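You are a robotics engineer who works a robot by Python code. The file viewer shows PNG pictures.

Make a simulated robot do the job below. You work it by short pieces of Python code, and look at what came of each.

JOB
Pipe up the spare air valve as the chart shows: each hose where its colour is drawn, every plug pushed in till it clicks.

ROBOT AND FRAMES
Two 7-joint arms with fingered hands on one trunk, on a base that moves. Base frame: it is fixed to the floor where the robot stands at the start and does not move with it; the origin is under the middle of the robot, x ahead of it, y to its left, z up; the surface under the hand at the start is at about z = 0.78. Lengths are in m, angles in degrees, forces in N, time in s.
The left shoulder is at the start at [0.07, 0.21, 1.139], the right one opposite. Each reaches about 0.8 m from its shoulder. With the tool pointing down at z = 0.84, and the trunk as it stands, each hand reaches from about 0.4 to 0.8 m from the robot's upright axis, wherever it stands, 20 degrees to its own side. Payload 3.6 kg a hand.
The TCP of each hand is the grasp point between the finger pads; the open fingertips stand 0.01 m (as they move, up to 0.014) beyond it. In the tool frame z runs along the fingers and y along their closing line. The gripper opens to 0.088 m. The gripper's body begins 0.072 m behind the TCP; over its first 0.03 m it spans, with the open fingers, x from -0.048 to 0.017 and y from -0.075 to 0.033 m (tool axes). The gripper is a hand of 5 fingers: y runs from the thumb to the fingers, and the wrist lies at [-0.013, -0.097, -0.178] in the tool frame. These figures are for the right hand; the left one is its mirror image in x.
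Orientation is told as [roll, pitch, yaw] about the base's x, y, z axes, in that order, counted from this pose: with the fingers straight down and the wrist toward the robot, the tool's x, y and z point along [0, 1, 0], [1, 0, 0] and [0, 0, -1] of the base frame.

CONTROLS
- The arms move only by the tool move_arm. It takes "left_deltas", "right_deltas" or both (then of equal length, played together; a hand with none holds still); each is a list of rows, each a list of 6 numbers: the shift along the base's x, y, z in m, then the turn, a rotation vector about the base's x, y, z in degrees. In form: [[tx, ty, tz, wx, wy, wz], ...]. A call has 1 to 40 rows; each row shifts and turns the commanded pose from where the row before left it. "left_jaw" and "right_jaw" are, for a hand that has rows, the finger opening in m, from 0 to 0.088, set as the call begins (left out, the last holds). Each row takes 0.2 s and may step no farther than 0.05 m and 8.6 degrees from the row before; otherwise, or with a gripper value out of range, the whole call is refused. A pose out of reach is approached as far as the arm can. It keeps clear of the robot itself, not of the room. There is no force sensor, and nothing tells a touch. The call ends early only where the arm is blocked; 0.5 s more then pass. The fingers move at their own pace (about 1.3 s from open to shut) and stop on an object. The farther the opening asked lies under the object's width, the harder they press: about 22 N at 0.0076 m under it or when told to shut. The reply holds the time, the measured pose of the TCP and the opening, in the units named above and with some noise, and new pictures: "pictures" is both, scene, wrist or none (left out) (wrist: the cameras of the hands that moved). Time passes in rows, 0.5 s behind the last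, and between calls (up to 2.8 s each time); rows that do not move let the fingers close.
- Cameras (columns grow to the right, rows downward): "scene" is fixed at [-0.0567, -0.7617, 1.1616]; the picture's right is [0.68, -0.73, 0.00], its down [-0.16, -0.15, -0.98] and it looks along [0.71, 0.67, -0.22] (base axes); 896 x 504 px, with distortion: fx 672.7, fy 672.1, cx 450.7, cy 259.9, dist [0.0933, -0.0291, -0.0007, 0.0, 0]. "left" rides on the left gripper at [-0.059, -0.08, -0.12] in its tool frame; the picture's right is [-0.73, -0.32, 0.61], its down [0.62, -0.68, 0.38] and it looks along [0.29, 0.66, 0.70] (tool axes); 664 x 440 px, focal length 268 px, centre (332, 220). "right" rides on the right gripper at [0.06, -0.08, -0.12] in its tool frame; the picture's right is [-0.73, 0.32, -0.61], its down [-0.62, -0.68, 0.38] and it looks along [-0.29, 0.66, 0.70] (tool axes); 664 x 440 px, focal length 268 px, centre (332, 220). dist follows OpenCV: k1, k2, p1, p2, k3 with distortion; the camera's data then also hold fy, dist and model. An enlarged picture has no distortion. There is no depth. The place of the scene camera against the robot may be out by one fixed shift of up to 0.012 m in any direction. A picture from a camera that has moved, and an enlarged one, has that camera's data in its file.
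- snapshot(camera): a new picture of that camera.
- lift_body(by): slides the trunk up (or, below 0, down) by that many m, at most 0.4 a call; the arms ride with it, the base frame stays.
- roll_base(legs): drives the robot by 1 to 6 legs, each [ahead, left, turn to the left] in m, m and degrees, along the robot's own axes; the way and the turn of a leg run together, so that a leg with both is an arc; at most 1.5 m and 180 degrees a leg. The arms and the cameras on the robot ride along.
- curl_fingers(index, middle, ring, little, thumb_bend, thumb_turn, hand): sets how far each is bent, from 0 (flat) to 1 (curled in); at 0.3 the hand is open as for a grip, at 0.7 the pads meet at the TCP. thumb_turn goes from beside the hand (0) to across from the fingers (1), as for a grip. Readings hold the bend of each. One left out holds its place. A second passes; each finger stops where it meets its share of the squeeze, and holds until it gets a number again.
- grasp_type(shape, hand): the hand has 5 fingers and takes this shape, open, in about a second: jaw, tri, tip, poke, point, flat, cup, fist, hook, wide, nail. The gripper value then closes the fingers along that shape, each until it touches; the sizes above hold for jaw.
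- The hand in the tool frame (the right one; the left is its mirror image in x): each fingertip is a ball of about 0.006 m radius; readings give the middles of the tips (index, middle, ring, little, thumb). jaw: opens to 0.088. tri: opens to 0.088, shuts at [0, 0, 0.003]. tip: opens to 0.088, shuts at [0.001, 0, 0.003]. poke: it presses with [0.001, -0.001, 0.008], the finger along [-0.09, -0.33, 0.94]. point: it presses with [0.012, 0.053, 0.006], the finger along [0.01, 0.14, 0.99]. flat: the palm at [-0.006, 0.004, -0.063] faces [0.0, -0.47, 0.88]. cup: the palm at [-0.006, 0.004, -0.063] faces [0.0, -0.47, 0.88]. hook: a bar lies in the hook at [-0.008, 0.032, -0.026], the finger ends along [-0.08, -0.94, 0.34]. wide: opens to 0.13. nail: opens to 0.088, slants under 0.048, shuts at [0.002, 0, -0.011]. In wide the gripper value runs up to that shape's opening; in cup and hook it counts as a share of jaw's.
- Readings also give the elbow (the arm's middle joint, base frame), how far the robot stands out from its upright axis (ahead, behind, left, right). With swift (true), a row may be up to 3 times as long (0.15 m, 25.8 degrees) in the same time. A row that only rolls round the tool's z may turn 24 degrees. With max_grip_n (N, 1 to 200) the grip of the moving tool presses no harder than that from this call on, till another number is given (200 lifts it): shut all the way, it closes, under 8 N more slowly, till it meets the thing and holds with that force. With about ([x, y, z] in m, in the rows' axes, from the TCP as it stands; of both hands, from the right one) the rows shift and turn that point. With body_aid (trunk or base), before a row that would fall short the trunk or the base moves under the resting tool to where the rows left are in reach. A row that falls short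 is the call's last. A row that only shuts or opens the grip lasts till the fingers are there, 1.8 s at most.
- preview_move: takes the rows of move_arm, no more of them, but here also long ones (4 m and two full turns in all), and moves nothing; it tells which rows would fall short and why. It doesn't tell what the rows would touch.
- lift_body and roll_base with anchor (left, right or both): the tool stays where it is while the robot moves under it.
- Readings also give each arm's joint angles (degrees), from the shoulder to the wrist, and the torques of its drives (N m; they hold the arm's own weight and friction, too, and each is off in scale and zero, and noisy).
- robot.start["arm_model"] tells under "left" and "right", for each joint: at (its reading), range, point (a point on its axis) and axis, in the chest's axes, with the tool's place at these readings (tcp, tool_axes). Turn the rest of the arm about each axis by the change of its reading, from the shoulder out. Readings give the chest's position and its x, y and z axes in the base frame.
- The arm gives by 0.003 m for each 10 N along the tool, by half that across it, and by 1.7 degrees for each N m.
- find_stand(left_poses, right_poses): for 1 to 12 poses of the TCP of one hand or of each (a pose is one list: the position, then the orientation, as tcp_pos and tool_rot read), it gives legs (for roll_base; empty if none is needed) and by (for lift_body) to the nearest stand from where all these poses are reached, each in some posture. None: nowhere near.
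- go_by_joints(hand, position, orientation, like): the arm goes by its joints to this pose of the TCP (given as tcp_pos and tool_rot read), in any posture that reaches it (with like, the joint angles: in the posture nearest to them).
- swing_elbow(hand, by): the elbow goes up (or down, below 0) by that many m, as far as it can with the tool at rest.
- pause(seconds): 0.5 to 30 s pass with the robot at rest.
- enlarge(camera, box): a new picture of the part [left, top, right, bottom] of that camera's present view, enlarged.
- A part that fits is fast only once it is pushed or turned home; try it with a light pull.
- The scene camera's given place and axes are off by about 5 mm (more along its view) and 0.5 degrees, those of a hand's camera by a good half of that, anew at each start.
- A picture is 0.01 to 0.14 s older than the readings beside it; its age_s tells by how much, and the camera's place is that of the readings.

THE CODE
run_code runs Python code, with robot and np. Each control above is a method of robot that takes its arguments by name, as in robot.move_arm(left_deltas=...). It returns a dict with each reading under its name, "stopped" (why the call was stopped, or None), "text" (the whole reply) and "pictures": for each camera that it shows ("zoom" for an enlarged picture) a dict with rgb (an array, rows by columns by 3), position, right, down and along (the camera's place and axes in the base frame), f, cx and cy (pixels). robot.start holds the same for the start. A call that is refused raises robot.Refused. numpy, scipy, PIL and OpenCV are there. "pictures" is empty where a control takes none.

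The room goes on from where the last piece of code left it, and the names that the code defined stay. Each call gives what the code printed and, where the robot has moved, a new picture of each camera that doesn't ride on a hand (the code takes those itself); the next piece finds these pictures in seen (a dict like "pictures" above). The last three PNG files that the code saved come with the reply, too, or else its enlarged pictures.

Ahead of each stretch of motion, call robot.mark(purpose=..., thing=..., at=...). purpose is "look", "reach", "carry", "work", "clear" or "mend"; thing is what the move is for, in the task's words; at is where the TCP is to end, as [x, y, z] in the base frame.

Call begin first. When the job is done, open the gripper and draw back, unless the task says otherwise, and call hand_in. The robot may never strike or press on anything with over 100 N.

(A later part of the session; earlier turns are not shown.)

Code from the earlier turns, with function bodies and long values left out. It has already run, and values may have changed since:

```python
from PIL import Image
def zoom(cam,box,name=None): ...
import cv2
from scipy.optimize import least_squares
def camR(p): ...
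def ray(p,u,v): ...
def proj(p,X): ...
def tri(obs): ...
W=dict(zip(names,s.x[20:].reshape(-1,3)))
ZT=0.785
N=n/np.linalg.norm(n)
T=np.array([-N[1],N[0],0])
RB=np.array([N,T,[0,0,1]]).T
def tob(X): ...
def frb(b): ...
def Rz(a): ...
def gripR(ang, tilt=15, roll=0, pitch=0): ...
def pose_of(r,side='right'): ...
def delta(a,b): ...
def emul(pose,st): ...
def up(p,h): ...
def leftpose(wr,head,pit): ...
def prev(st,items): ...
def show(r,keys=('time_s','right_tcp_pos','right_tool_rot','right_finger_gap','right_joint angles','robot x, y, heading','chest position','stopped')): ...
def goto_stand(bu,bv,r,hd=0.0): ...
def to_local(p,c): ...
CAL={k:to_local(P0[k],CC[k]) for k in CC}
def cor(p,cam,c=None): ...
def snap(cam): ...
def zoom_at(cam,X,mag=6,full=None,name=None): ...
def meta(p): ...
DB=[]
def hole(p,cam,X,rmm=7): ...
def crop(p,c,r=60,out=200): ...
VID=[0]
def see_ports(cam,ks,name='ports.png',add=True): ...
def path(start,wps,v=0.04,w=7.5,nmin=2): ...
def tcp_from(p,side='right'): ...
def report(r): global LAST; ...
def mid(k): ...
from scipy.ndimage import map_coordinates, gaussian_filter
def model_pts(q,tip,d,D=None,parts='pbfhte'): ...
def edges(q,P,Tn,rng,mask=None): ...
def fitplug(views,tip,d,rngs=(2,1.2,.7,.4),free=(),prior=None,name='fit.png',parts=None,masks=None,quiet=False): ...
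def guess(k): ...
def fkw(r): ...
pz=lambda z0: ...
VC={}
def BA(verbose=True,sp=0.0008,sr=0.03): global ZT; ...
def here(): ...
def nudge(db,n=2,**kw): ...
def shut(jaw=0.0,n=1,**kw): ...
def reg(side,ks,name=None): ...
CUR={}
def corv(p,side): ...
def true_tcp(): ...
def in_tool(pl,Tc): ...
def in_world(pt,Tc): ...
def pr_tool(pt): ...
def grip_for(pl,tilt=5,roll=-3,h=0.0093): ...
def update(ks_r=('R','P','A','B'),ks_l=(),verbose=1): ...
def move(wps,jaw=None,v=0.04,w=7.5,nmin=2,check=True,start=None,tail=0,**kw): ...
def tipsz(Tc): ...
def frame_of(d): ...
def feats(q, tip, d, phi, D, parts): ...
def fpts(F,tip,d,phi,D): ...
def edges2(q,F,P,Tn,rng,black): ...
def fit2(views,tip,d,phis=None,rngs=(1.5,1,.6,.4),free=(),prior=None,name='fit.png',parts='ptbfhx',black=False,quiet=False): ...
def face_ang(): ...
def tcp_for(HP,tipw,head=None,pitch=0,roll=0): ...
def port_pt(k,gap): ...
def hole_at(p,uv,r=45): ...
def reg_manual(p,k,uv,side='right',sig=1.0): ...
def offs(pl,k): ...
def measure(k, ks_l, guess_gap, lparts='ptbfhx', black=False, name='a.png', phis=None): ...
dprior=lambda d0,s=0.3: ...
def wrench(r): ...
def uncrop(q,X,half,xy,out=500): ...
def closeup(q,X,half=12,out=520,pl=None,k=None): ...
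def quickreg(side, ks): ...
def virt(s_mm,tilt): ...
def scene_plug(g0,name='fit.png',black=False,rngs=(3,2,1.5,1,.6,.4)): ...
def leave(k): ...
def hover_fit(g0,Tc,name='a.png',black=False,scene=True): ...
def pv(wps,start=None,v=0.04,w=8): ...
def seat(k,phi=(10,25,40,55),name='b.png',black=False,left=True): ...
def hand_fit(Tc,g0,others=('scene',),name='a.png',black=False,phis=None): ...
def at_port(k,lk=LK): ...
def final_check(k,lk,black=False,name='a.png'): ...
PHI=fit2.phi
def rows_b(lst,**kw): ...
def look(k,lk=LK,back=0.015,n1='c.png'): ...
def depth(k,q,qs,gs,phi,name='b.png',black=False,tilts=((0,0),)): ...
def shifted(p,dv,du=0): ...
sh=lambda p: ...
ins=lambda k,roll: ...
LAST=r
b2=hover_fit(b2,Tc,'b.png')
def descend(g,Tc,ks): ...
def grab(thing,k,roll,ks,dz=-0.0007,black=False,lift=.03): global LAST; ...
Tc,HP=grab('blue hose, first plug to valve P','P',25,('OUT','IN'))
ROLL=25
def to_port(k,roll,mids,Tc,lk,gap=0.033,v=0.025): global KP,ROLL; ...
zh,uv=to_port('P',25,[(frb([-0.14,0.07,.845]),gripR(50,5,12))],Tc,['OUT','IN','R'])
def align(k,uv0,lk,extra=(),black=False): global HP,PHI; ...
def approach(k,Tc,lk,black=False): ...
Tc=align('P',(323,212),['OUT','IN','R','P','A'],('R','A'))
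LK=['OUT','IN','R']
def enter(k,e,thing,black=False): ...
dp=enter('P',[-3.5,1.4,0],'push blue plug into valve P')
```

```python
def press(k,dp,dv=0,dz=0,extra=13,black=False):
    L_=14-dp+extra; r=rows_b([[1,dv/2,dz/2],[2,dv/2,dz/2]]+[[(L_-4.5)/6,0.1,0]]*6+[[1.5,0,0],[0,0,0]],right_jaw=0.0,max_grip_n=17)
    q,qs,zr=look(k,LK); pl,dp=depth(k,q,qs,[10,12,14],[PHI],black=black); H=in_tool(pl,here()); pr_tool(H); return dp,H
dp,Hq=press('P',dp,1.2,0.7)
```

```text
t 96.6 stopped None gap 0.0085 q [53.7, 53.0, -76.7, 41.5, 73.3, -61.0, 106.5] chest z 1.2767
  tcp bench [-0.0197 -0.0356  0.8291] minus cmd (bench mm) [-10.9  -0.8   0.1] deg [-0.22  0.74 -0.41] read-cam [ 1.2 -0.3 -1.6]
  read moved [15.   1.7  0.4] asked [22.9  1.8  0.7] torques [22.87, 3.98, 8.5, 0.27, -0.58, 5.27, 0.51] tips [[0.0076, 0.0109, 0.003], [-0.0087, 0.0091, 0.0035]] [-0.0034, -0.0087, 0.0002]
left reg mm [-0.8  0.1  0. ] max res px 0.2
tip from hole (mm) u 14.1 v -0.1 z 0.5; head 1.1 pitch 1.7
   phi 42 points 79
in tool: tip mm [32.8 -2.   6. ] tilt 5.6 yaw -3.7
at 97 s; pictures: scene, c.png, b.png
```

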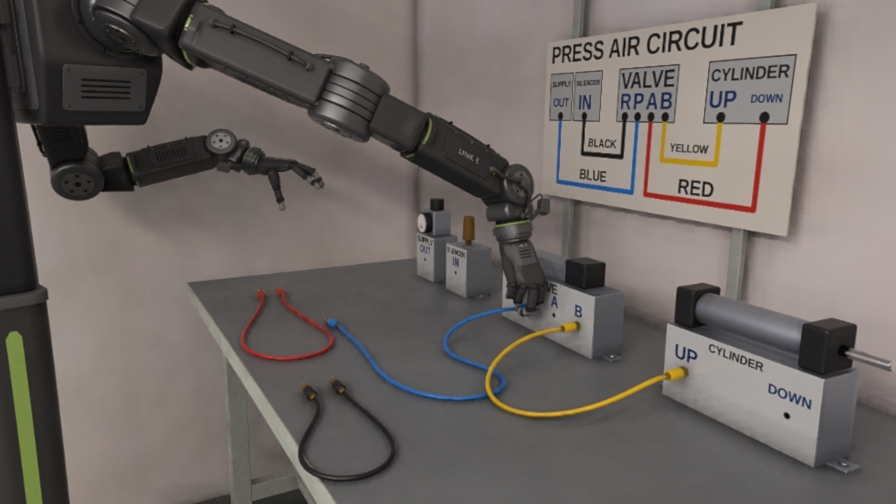

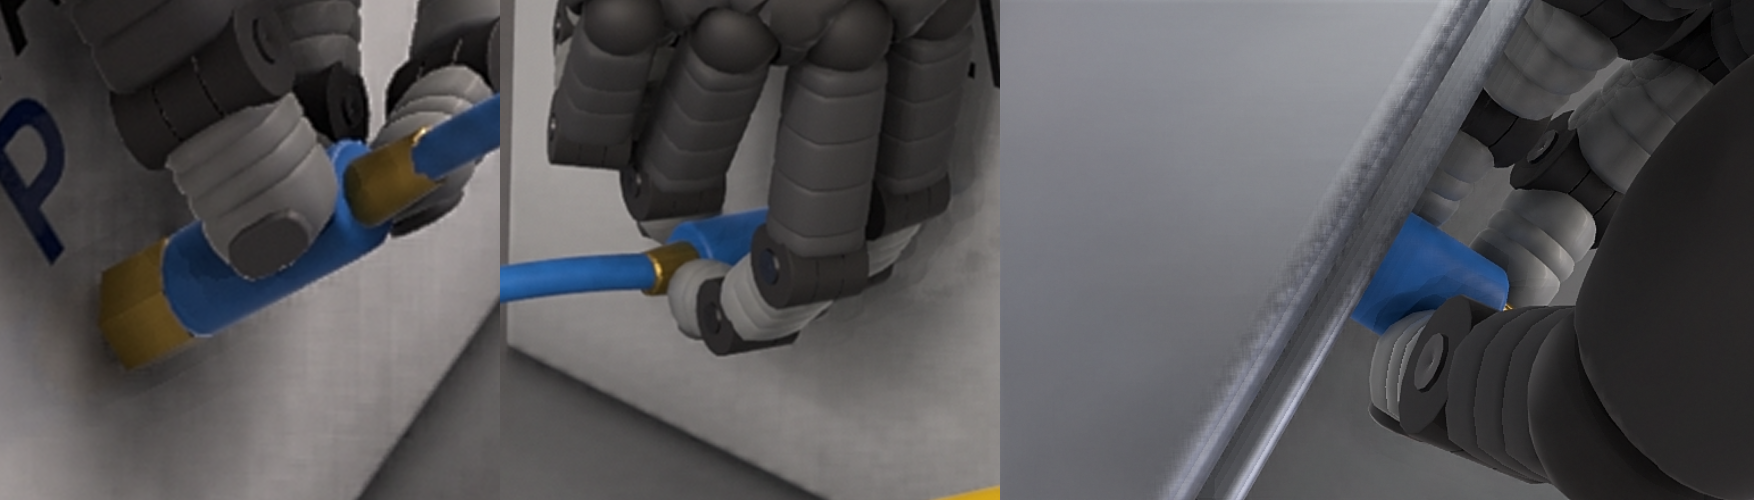

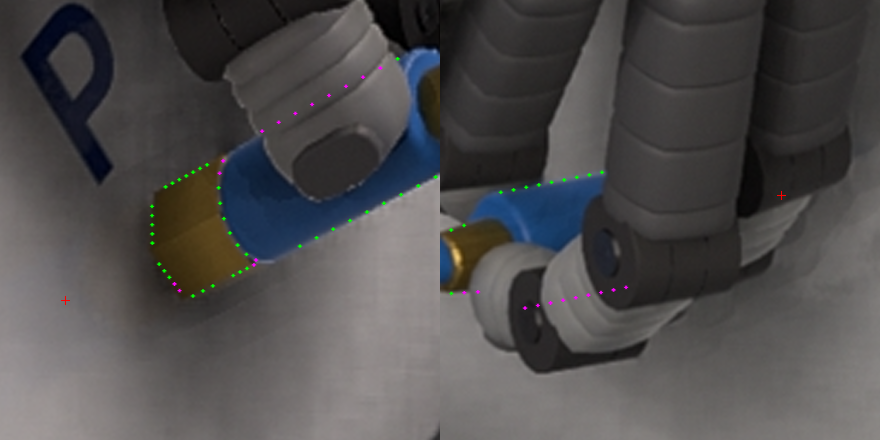

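```python
def pull(k,black=False,back=18):
    r=rows_b([[-back/4,0,0]]*4)
    q,qs,zr=look(k,LK); pl,dp=depth(k,q,qs,[11,13,14],[PHI],black=black); pr_tool(in_tool(pl,here())); return dp
dp=pull('P')
b2=scene_plug(b2,'a.png'); g2=grip_for(b2,h=.009)
```

```text
t 97.9 stopped None gap 0.0085 q [52.1, 57.5, -76.8, 50.2, 71.8, -60.2, 111.3] chest z 1.2768
  tcp bench [-0.0242 -0.0334  0.831 ] minus cmd (bench mm) [2.6 1.4 2. ] deg [-0.06 -0.11  0.13] read-cam [ 0.5 -1.2 -2. ]
  read moved [-4.9  1.1  1.5] asked [-18.   0.   0.] torques [6.12, 7.33, 2.48, 0.13, 0.4, -1.33, -0.33] tips [[0.0081, 0.0111, 0.0031], [-0.0078, 0.0078, 0.0025]] [0.0008, -0.0098, 0.0017]
left reg mm [0.9 0.8 1.1] max res px 0.1
tip from hole (mm) u 14.3 v -0.2 z -0.0; head -0.8 pitch 0.2
   phi 36 points 75
in tool: tip mm [37.6  0.7  8.2] tilt 6.6 yaw -0.4
tip [-0.3014  0.1683  0.7899] head 104.3 pitch 2.2 phi 51 score 0.44 {} sd [0.2  0.28 0.1  0.2  0.14]
at 98 s; pictures: scene, c.png, b.png, a.png
```

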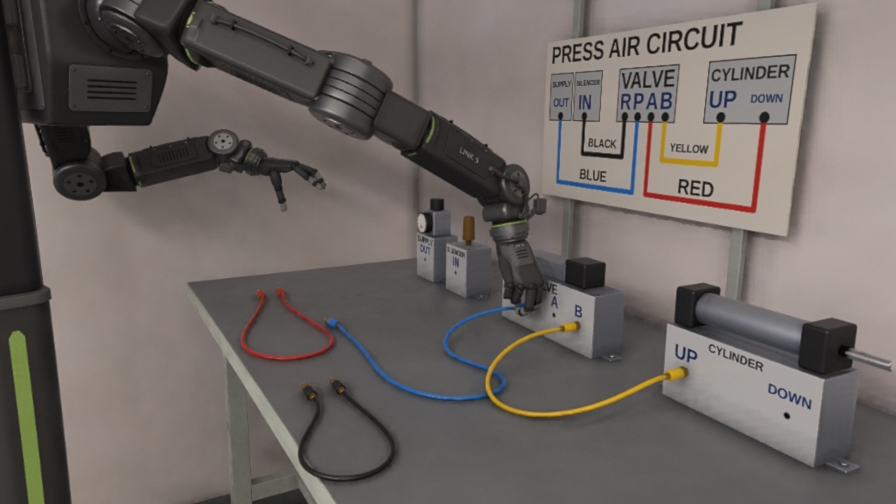

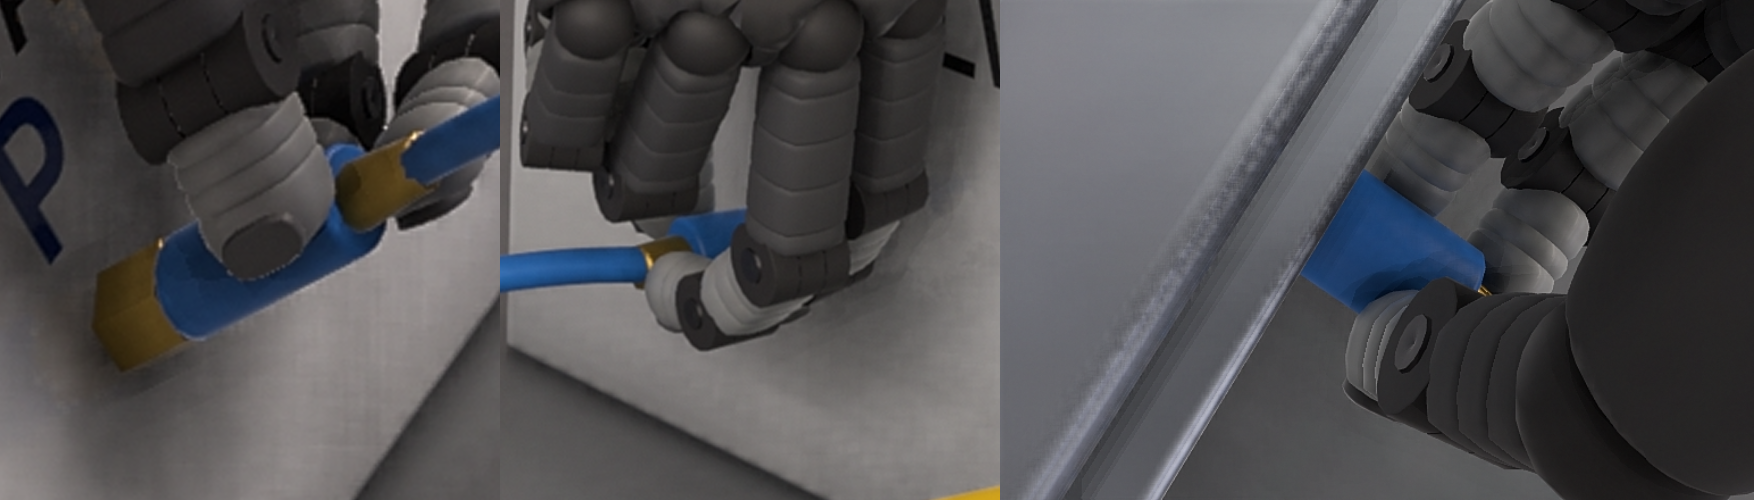

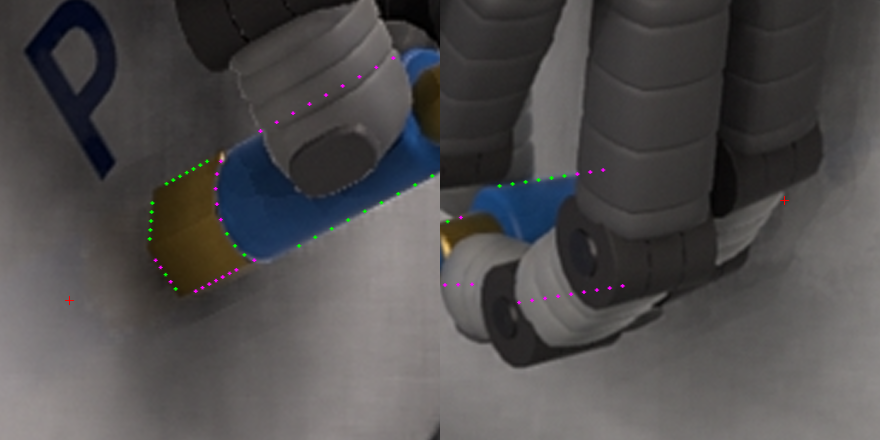

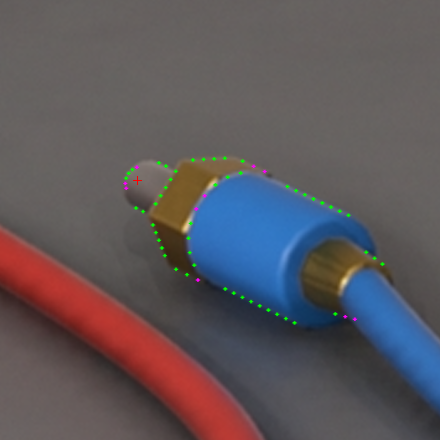

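```python
def release_to(k,thing,g,mids,jaw=0.026,h=.03):
    global LAST
    wps=[leave(k)]+mids+[up(g,h)]
    t_=pv(wps+[g]); print(t_); assert 'every row' in t_
    robot.mark(purpose='clear',thing='plug in port '+k,at=wps[0][0].tolist())
    LAST=robot.move_arm(right_deltas=[[0.]*6],right_jaw=jaw)
    robot.mark(purpose='reach',thing=thing,at=g[0].tolist())
    wps[0]=leave(k); return move(wps,v=0.035,w=7.8,tail=1)
r=release_to('P','blue hose, second plug',g2,[(frb([-0.18,0.06,0.872]),gripR(52,5,10))])
Tc=update(('OUT','IN'),verbose=0); b2=hover_fit(b2,Tc,'a.png')
def nadir(p,c,half=0.07,z=None,name='b.png',sc=5000):
    cb=tob(c); n_=int(2*half*sc); us=cb[0]+half-(np.arange(n_)+.5)/sc; vs=cb[1]+half-(np.arange(n_)+.5)/sc
    G=frb(np.stack(list(np.meshgrid(us,vs,indexing='ij'))+[np.full((n_,n_),z or ZT+.004)],-1)); uv_=(proj(p,G)-.5).astype(np.float32)
    im=cv2.remap(p['rgb'],uv_[...,0],uv_[...,1],cv2.INTER_CUBIC); return im,lambda X:(int((cb[1]+half-tob(X)[1])*sc),int((cb[0]+half-tob(X)[0])*sc))
def show_room(g,name='b.png'):
    im,f_=nadir(corv(zoom_at('right',g[0],2.2),'right'),g[0])
    for ft in np.array(LAST['right_fingertips'])[[0,1,4]]: cv2.circle(im,f_(g[0]+g[1]@ft),30,(0,255,0),1)
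    Image.fromarray(im).save(name)
g2=grip_for(b2,h=.009); show_room(g2)
```

```text
every row is in reach
t 102.8 stopped None gap 0.0261 q [29.8, 80.2, -97.3, 124.4, -25.1, -45.6, 114.9] chest z 1.2775
  tcp bench [-0.2925  0.1332  0.822 ] minus cmd (bench mm) [-0.5  1.7  1.3] deg [0.11 0.23 0.22] read-cam [-1.8  0.4 -0.6]
right IN [3.  0.9] 850
tip [-0.3002  0.1712  0.7892] head 104.4 pitch 2.8 phi 50 score 0.45 {} sd [0.03 0.03 0.03 0.1  0.11]
at 103 s; pictures: scene, ports.png, a.png, b.png
```

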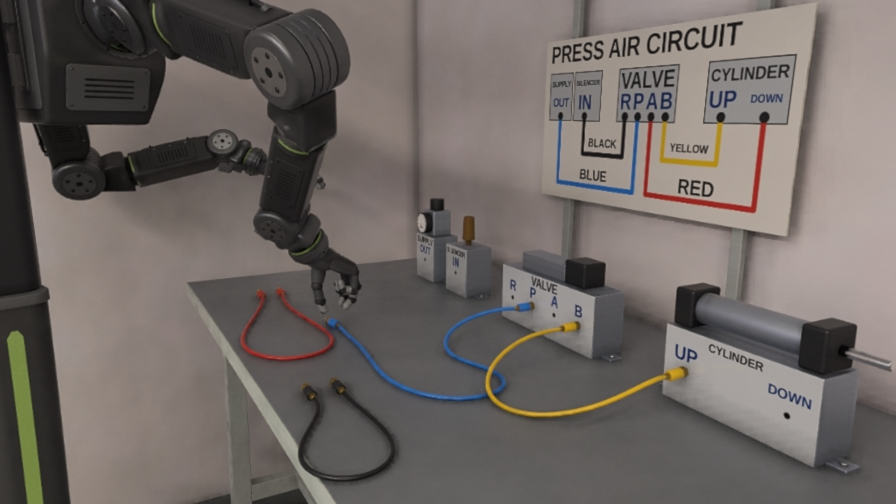

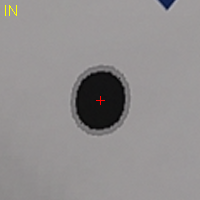

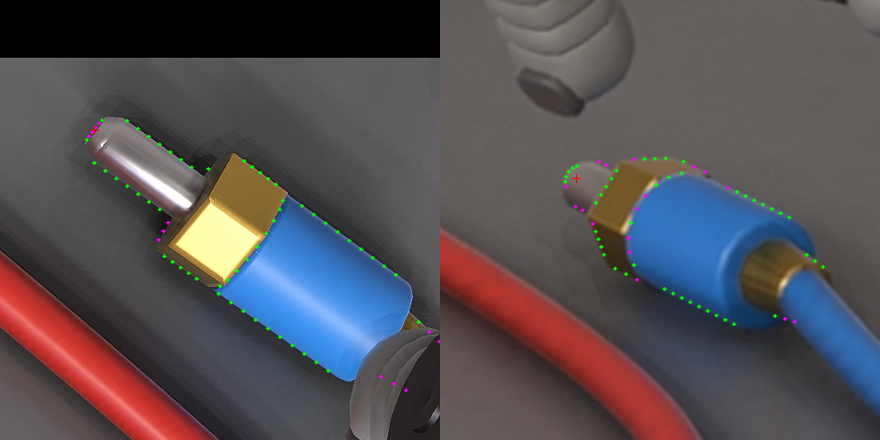

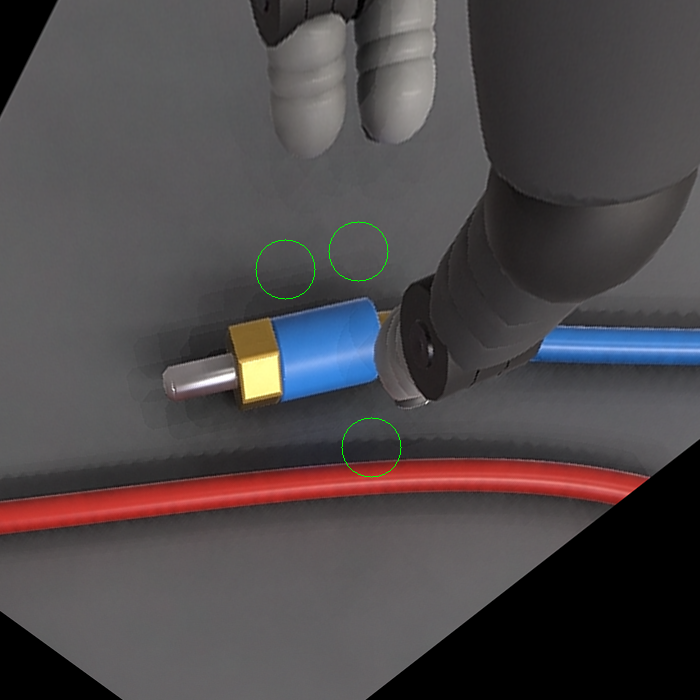

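```python
gg=(g2[0]+g2[1][:,1]*0.0007,g2[1])
r=move([up(gg,.018),up(gg,.005),gg],jaw=0.02,v=0.009,start=Tc)
Tc=update(('IN',),verbose=0); e=Tc[0]-g2[0]; print('tool',np.round(Tc[1].T@e*1000,1),r['right_fingertips']); tipsz(Tc); a=zoom('right',[255,205,381,324],'a.png')
```

```text
t 104.3 stopped None gap 0.0183 q [27.6, 75.4, -96.9, 118.0, -28.2, -45.5, 118.2] chest z 1.2775
  tcp bench [-0.2897  0.1338  0.7917] minus cmd (bench mm) [ 0.4 -0.8  0.9] deg [-0.08 -0.15 -0.22] read-cam [ 0.2  0.5 -0.2]
right IN [ 1.9 -2. ] 1029
tool [-0.8  0.9 -0.5] [[0.0069, 0.0158, 0.0036], [-0.0072, 0.0153, 0.0028], [-0.0211, -0.0067, -0.0459], [-0.0311, -0.0069, -0.0526], [0.0003, -0.0172, 0.0023]]
tip centres over table mm [7.3 6.9 6.2]
at 104 s; pictures: scene, ports.png, a.png
```

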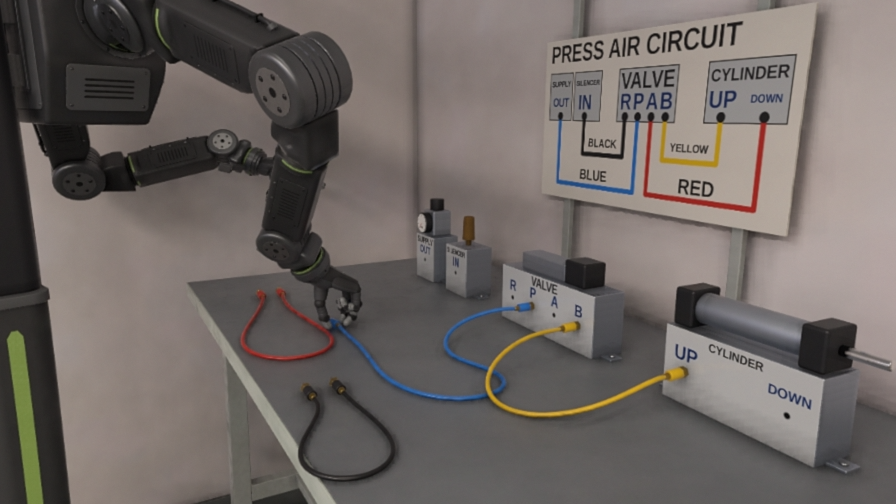

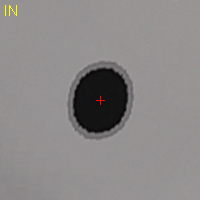

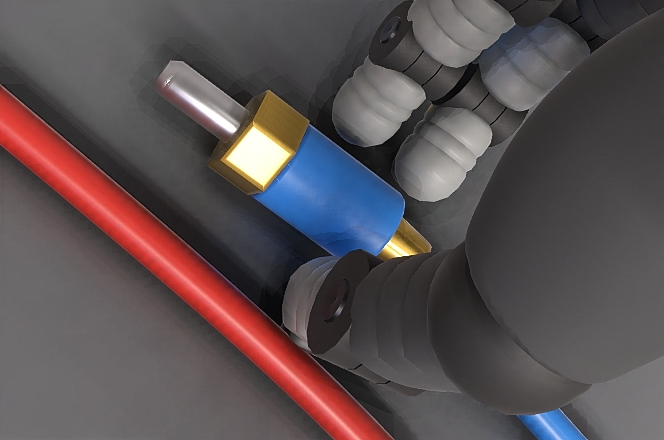

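```python
quickreg('left',['OUT','IN','R'])
Xg=W['OUT']+[0,0,0.085]
zl=corv(zoom_at('left',Xg,5,name='a.png'),'left'); zs=cor(zoom_at('scene',Xg,6,name='b.png'),'scene')
```

```text
left reg mm [-0.3  1.4 -0.3] max res px 0.5
at 104 s; pictures: a.png, b.png
```

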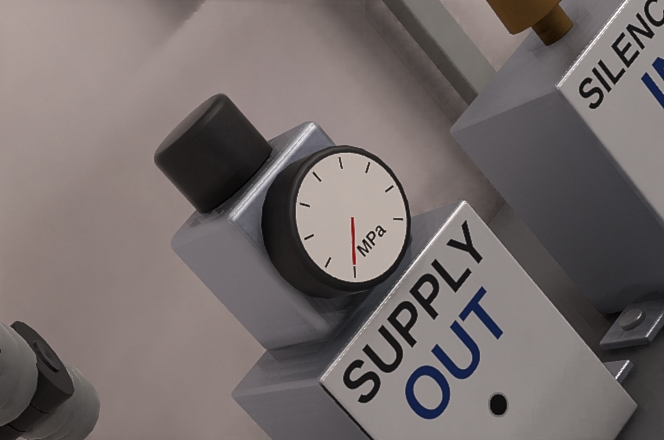

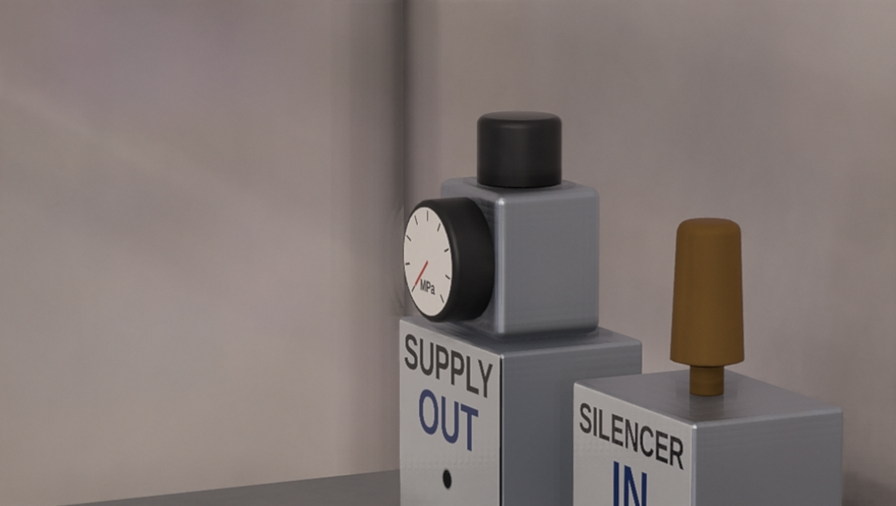

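```python
Gc,res_=tri([(zl,352,217),(zs,427,262)]); print('gauge',(Gc-W['OUT'])@RB*1000,res_)
Kc,res_=tri([(zl,188,128),(zs,519,116)]); print('knob top',(Kc-W['OUT'])@RB*1000,res_)
o,d=ray(zs,709,220); Sx=o+d*((W['IN']-o)@T)/(d@T); print('silencer top',(Sx-W['IN'])@RB*1000)
ax7=np.array([0,.605,.796]); wr=np.array([-0.013,-0.097,-0.178])
for roll in(35,50,65):
    P_,R_=tcp_for(HP,port_pt('OUT',-0.014-.006),roll=roll,pitch=.5)
    ring=np.array([P_+R_@(wr+ax7*s_+.0355*(np.cos(a)*np.array([1,0,0])+np.sin(a)*np.cross(ax7,[1,0,0]))) for s_ in(.06,.095) for a in np.linspace(0,6.28,36)]); rb=(ring-W['OUT'])@RB*1000
    print(roll,'flange low front',np.round(rb[36]),'camera',np.round((P_+R_@[.06,-.08,-.12]-W['OUT'])@RB*1000),'palm',np.round((P_+R_@[.017,-.03,-.08]-W['OUT'])@RB*1000),'knuckle',np.round((P_+R_@[.02,.03,-.062]-W['OUT'])@RB*1000),
      pv([up(g2,.03),(frb([-0.19,0.27,.845]),gripR(52,5,roll/2.5))]+ins('OUT',roll)))
im=zoom_at('scene',Tc[0]+[0,0,.07],5); qq=cor(im,'scene'); I=im['rgb'].copy()
for s_ in(.06,.095):
    for a in np.linspace(0,6.28,36):
        u,v=proj(qq,Tc[0]+Tc[1]@(wr+ax7*s_+.0355*(np.cos(a)*np.array([1,0,0])+np.sin(a)*np.cross(ax7,[1,0,0])))); cv2.circle(I,(int(u),int(v)),1,(255,0,0),-1)
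Image.fromarray(I).save('a.png')
```

```text
gauge [-8.1168  0.1222 82.9448] [0.0002 0.0002]
knob top [ 30.0902   0.6629 134.0606] [0.0006 0.0006]
silencer top [ 30.2546  -0.     115.2457]
35 flange low front [ -8. -30. 110.] camera [ 27. -10. 151.] palm [-11. -24.  86.] knuckle [ -7. -63.  37.] every row is in reach
50 flange low front [ -8. -57.  99.] camera [ 28. -48. 143.] palm [-11. -46.  77.] knuckle [ -7. -71.  20.] every row is in reach
65 flange low front [ -8. -81.  81.] camera [ 28. -84. 126.] palm [-11. -64.  62.] knuckle [ -7. -74.   0.] every row is in reach
at 104 s; pictures: scene, a.png
```

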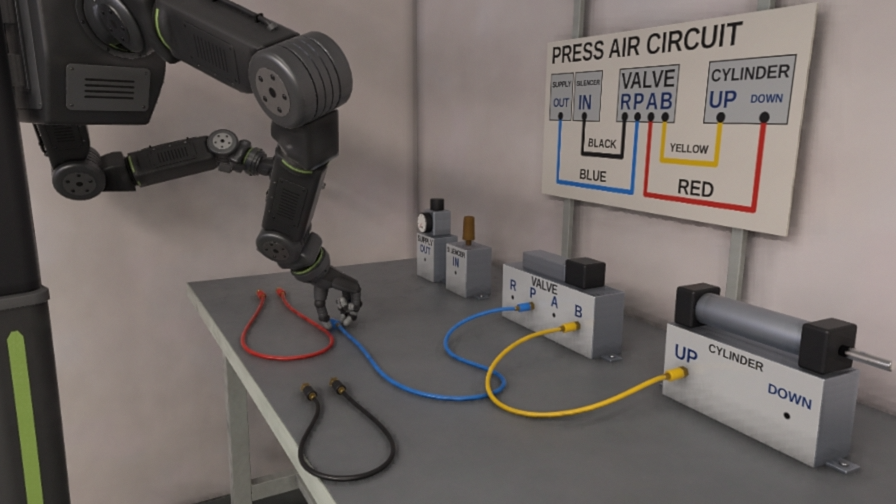

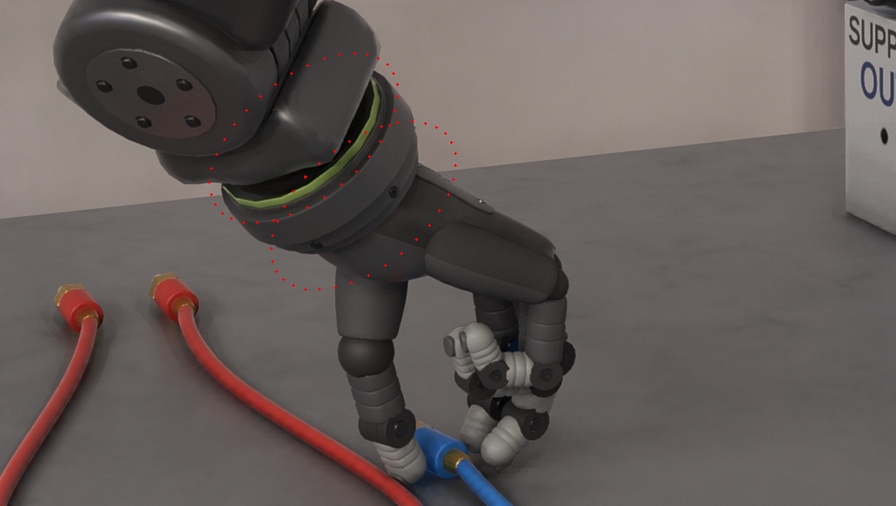

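```python
Tc,HP=grab('blue hose, second plug to supply OUT','OUT',50,('OUT','IN'))
```

```text
t 105.9 stopped None gap 0.0046 q [27.7, 75.3, -96.8, 117.8, -27.8, -45.3, 118.0] chest z 1.2775
  tcp bench [-0.2884  0.1347  0.7924] minus cmd (bench mm) [1.7 0.1 1.6] deg [-0.05 -0.07 -0.27] read-cam [-0.8  0.9 -1.2]
[0.0084, 0.0096, 0.0039] [-0.0079, 0.008, 0.0028] [0.0002, -0.0121, 0.0029]
t 107.6 stopped None gap 0.0046 q [28.8, 79.4, -95.9, 123.6, -24.7, -46.0, 114.6] chest z 1.2775
  tcp bench [-0.2899  0.1341  0.8198] minus cmd (bench mm) [-0.7 -1.1 -1.7] deg [-0.11 -0.04  0.  ] read-cam [ 1.2  0.9 -1.2]
[0.0084, 0.0096, 0.0039] [-0.0079, 0.008, 0.0028] [-0.0005, -0.0124, 0.0032]
right IN [ 2.8 -2.3] 872
tip [-0.3033  0.1698  0.8157] head 110.8 pitch 1.5 phi 50 score 0.40 {} sd [0.04 0.04 0.04 0.14 0.13]
in tool: tip mm [37.3 -5.   6.2] tilt 3.0 yaw -6.6
at 108 s; pictures: scene, b.png, ports.png, a.png
```

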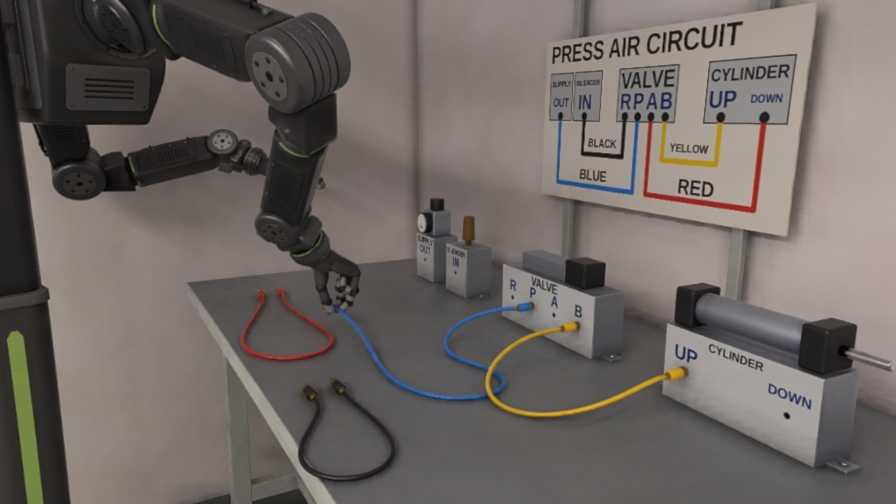

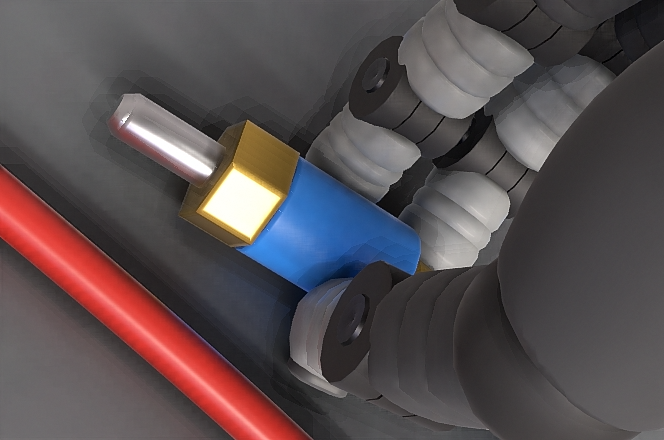

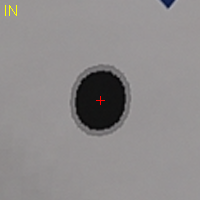

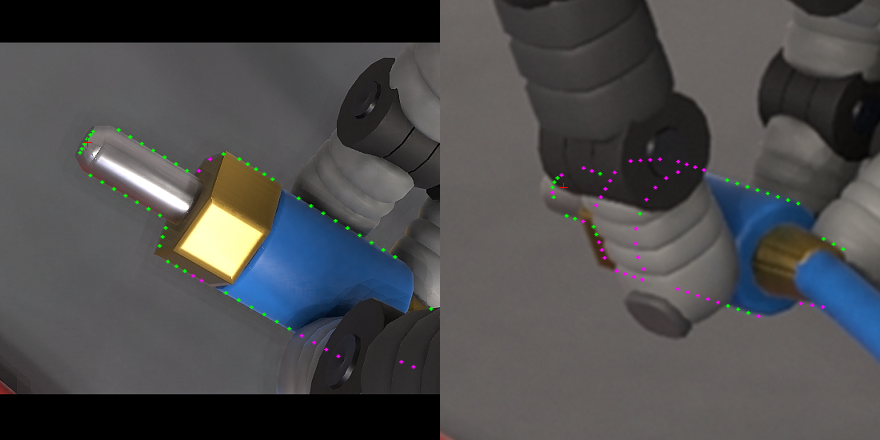

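```python
zh,uv=to_port('OUT',54,[(frb([-0.175,0.275,.845]),gripR(55,5,24))],Tc,['OUT'])
```

```text
every row is in reach
t 112.2 stopped None gap 0.0046 q [49.5, 29.4, -66.7, 62.1, 71.4, -63.7, 139.8] chest z 1.2776
  tcp bench [-0.0726  0.3739  0.8291] minus cmd (bench mm) [-1.   1.6  1.5] deg [-0.28 -0.42  0.16] read-cam [ 0.4  0.5 -0.2]
[[0.0078, 0.0078, 0.004], [-0.0079, 0.008, 0.0028], [-0.0215, -0.0039, -0.0553], [-0.031, -0.0052, -0.0592], [-0.0005, -0.0124, 0.0032]]
left reg mm [-0.1  0.3  0.3] max res px 0.0
predicted [331.0544 220.0102]
at 112 s; pictures: scene, b.png, c.png, a.png
```

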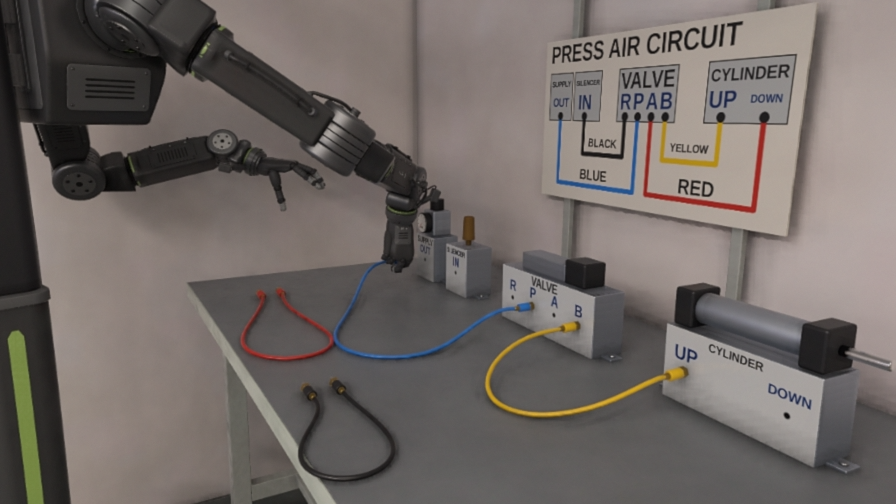

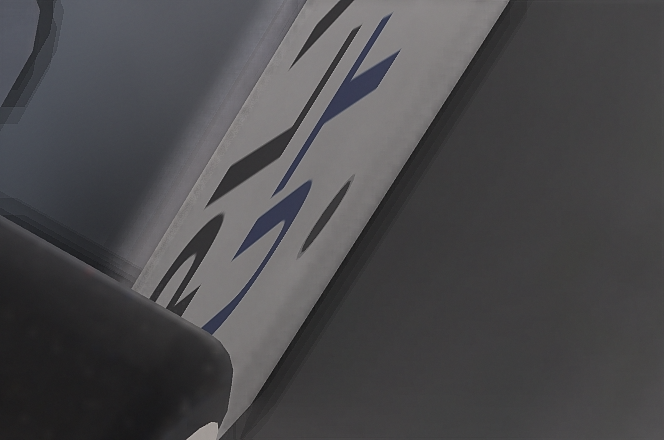

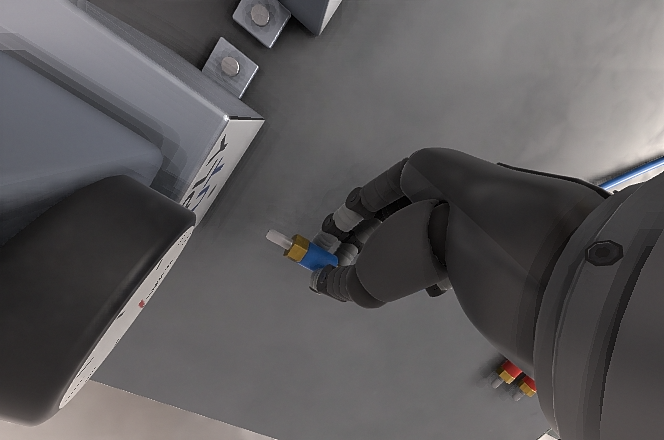

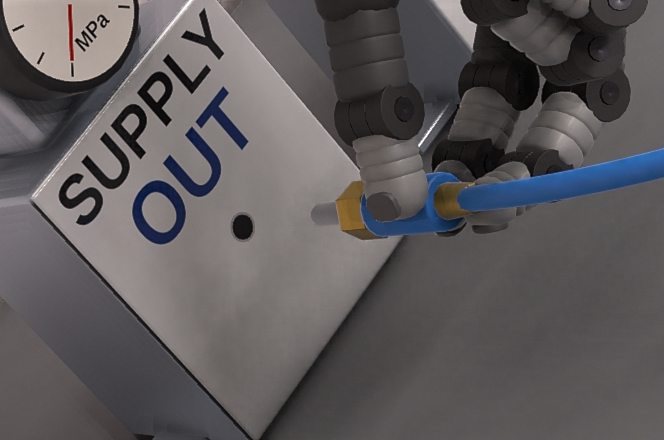

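```python
Tc=align('OUT',(326,216),['OUT'])
TPL={}
def add_tpl(nm,X,side='left',r=45):
    p=zoom_at(side,X,6); q=corv(p,side); c=proj(q,X); TPL[nm]=(X,crop(p,c,r,2*r))
def hole_or_tpl(p,side,k):
    if k not in TPL: return W[k],hole(p,side,W[k])[0]
    X,t_=TPL[k]; c=proj(cor(p,side),X); R_=t_.shape[0]//2+22; s_=crop(p,c,R_,2*R_)
    m_=cv2.matchTemplate(cv2.cvtColor(s_,7),cv2.cvtColor(t_,7),cv2.TM_CCOEFF_NORMED); y,x=np.unravel_index(m_.argmax(),m_.shape); y=np.clip(y,1,m_.shape[0]-2); x=np.clip(x,1,m_.shape[1]-2)
    sub=lambda a,b,c_:0.5*(a-c_)/(a-2*b+c_)
    if m_[y,x]<0.8: print('weak mark',k,m_[y,x]); return X,None
    return X,c+[x+sub(*m_[y,x-1:x+2])-22,y+sub(*m_[y-1:y+2,x])-22]
def quickreg(side,ks):
    full=snap(side); obs=[]
    for k in ks:
        p=zoom_at(side,TPL[k][0] if k in TPL else W[k],6,full)
        if p is None: continue
        X,c=hole_or_tpl(p,side,k)
        if c is not None: obs.append((p,X,c))
    c0=np.zeros(6); c0[:3]=0.5*camR(full).T@(np.array(LAST[side+'_tcp_pos'])-tcp_from(full,side)[0])
    f=lambda x:np.r_[np.concatenate([(proj(cor(p,side,CAL[side]+c0+x),X)-c)/.4 for p,X,c in obs]),x/[.0008,.0008,.0008,.03,.03,.03]]
    s=least_squares(f,np.zeros(6),x_scale=[.001]*3+[.03]*3,loss='soft_l1'); VID[0]+=1; CUR[side]=(side,VID[0]); VC[CUR[side]]=c0+s.x
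    print(side,'reg mm',np.round((c0+s.x)[:3]*1000,1),'max res px %.1f'%(np.abs(s.fun[:-6]).max()*.4))
add_tpl('tS',W['OUT']+T*0.03+[0,0,.042]); add_tpl('tO',W['OUT']+T*0.018+[0,0,.02]); add_tpl('tG',Gc+T*0.008)
LK=['tS','tO','tG']; quickreg('left',LK+['OUT'])
Image.fromarray(np.hstack([TPL[k][1] for k in LK])).save('a.png')
```

```text
hole OUT [325.8356 216.7282] 596
left OUT [ 0.5 -1. ] 425
tip [-0.0345  0.3785  0.8291] head 2.1 pitch 0.8 phi 56 score 0.53 {} sd [0.02 0.02 0.02 0.07 0.09]
in tool: tip mm [37.5 -6.6  5.6] tilt 4.5 yaw -7.6
tip from hole (mm) u -34.1 v 2.3 z 3.3; head 1.9 pitch 0.8
left reg mm [-0.1  0.3  0.1] max res px 0.1
at 112 s; pictures: portsl.png, c.png, a.png
```

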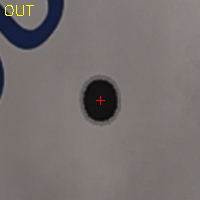

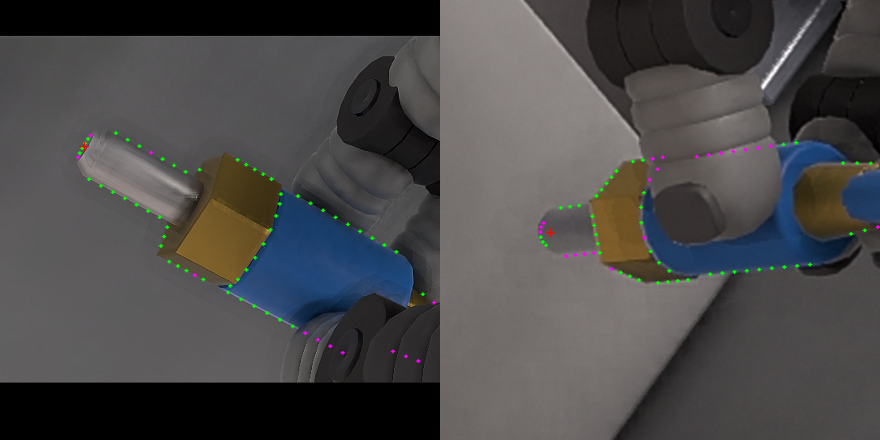

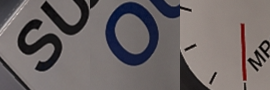

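```python
pl,e=approach('OUT',Tc,LK); a=zoom_at('left',W['OUT']+[0,0,.08]-T*.03,3,name='c.png')
```

```text
t 114.4 stopped None gap 0.0046 q [52.1, 24.2, -64.8, 48.9, 73.7, -63.6, 132.9] chest z 1.2776
  tcp bench [-0.041   0.3698  0.8259] minus cmd (bench mm) [ 0.8 -3.3  0.1] deg [ 0.03  0.23 -0.14] read-cam [-0.1 -0.7 -0.8]
[13.78, 2.55, 3.97, 2.07, 0.18, 0.16, -0.04]
left reg mm [-0.   0.4  0.5] max res px 0.2
by readings: tip from hole (mm) u -2.1 v -4.0 z -0.7; head -0.1 pitch 0.3
by pictures: tip from hole (mm) u -4.0 v -1.3 z 0.4; head 0.6 pitch 1.7
at 114 s; pictures: scene, a.png, b.png, c.png
```

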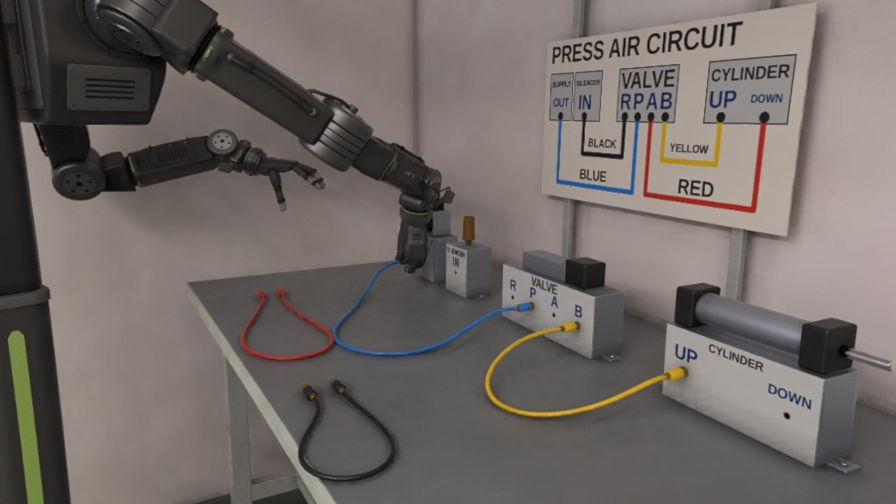

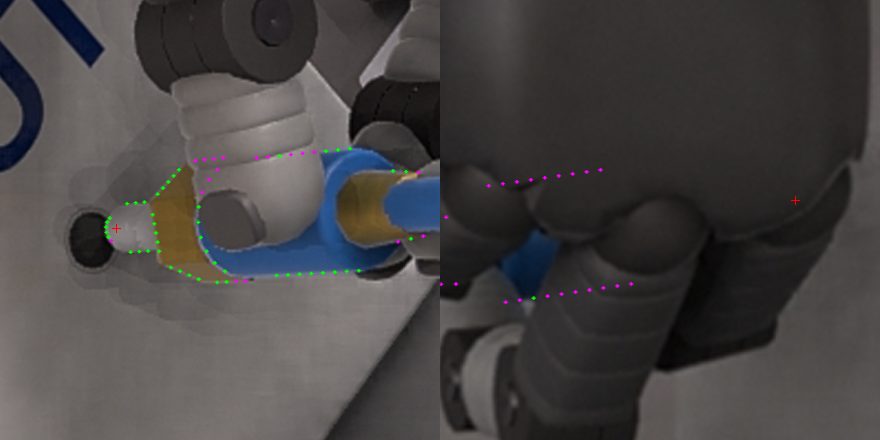

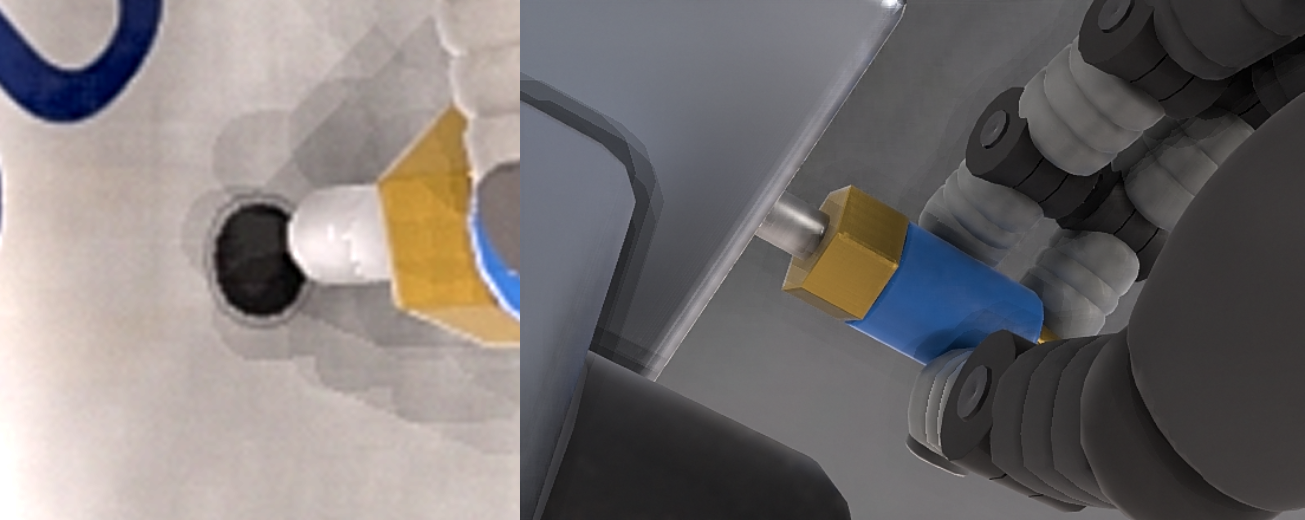

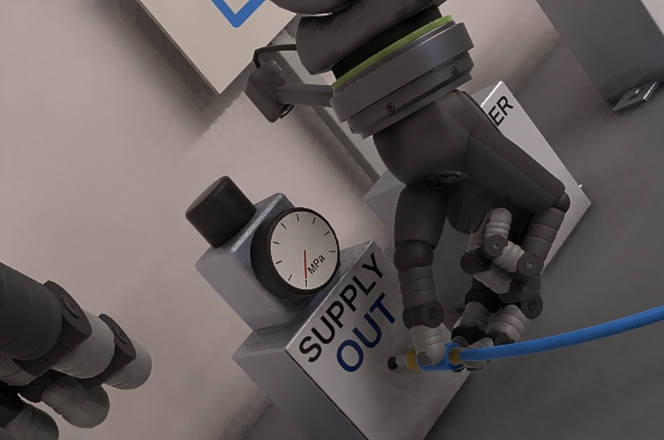

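```python
def edge_u(k,vs,ztop=0.0535,name='a.png'):
    # u of the hand from the box's upper front edge as the right camera sees it
    ax=RB@Rz(face_ang())@np.array([1.,0,0]); tt=np.cross([0,0,1.],ax); X=W[k]+tt*np.mean(vs)+[0,0,ztop]
    p=zoom_at('right',X,5); q=cor(p,'right'); out=[]; im=p['rgb'].copy(); g=gaussian_filter(p['rgb'].astype(float).mean(2),1)
    for v_ in vs:
        us=np.arange(-5,5,.05); P=W[k]+tt*v_+[0,0,ztop]+us[:,None]*ax/1000; uv_=proj(q,P)
        pr=map_coordinates(g,(uv_-.5).T[::-1],order=1,mode='nearest'); gr=np.abs(np.gradient(pr)); i=np.argmax(gr>0.35*gr.max()); i=i+np.argmax(gr[i:i+6]); out.append(us[i]); cv2.circle(im,tuple(uv_[i].astype(int)),2,(255,0,0),-1)
    Image.fromarray(im).save(name); du=-np.median(out); print('edge',np.round(out,2),'-> camera is really',round(du,2),'mm farther in than stated')
    Tcam=tcp_from(p); return (Tcam[0]+ax*du/1000,Tcam[1])
Te=edge_u('OUT',np.linspace(-.034,-.018,7)); print('by edge:',end=' '); e1=offs(in_world(HP,Te),'OUT')
p0=in_world(HP,Te); ql=corv(zoom_at('left',p0[0]-p0[1]*.016,6),'left')
pr=lambda t,d:list((d-p0[1])/np.radians(.5))+[((t-p0[0])@N)/.0001]+list((t-p0[0])/.005)
pl2=fit2([ql],*pl,phis=[PHI],prior=pr,rngs=(1.5,1,.6,.4),name='b.png',quiet=True); e=offs(pl2,'OUT')
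```

```text
edge [ 1.    1.   -3.05 -2.85 -2.    1.    1.  ] -> camera is really -1.0 mm farther in than stated
by edge: tip from hole (mm) u -3.2 v -3.4 z -0.1; head -0.1 pitch 0.3
tip from hole (mm) u -3.2 v -1.7 z 0.0; head 0.7 pitch 1.9
at 114 s; pictures: a.png, b.png
```

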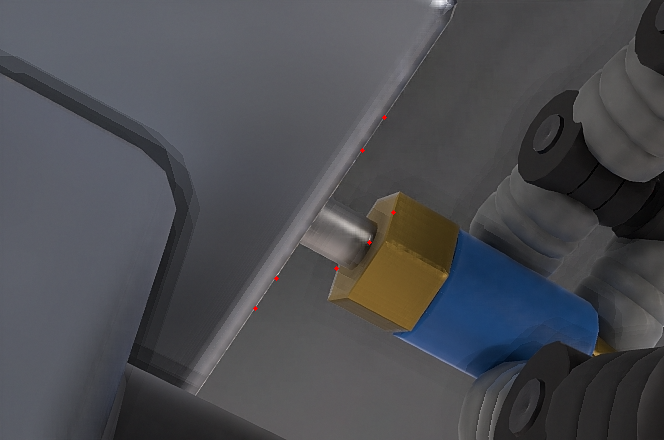

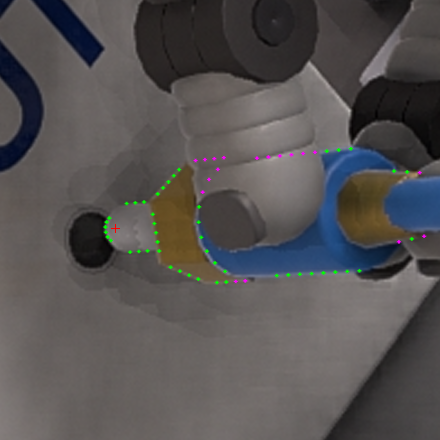

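```python
dp=enter('OUT',[-3.2,-1.9,0],'push blue plug into supply OUT')
```

```text
t 115.6 stopped None gap 0.0046 q [53.3, 21.8, -64.3, 43.6, 74.5, -63.7, 129.9] chest z 1.2784
  tcp bench [-0.0349  0.3728  0.8249] minus cmd (bench mm) [-2.7 -2.2 -1. ] deg [-0.01  0.31 -0.05] read-cam [1.7 0.3 0.6]
  read moved [7.5 4.5 0.4] asked [9.7 1.9 0. ] torques [16.82, 2.49, 4.29, 1.31, -0.06, 0.87, 0.03] tips [[0.0078, 0.0078, 0.004], [-0.0081, 0.0082, 0.0032]] [-0.0019, -0.0119, 0.0029]
left reg mm [0.1 0.4 0.6] max res px 0.0
tip from hole (mm) u 3.8 v -0.4 z -0.4; head -1.4 pitch 1.1
   phi 55 points 60
in tool: tip mm [36.3 -6.4  4.8] tilt 2.8 yaw -7.6
at 116 s; pictures: scene, c.png, b.png
```

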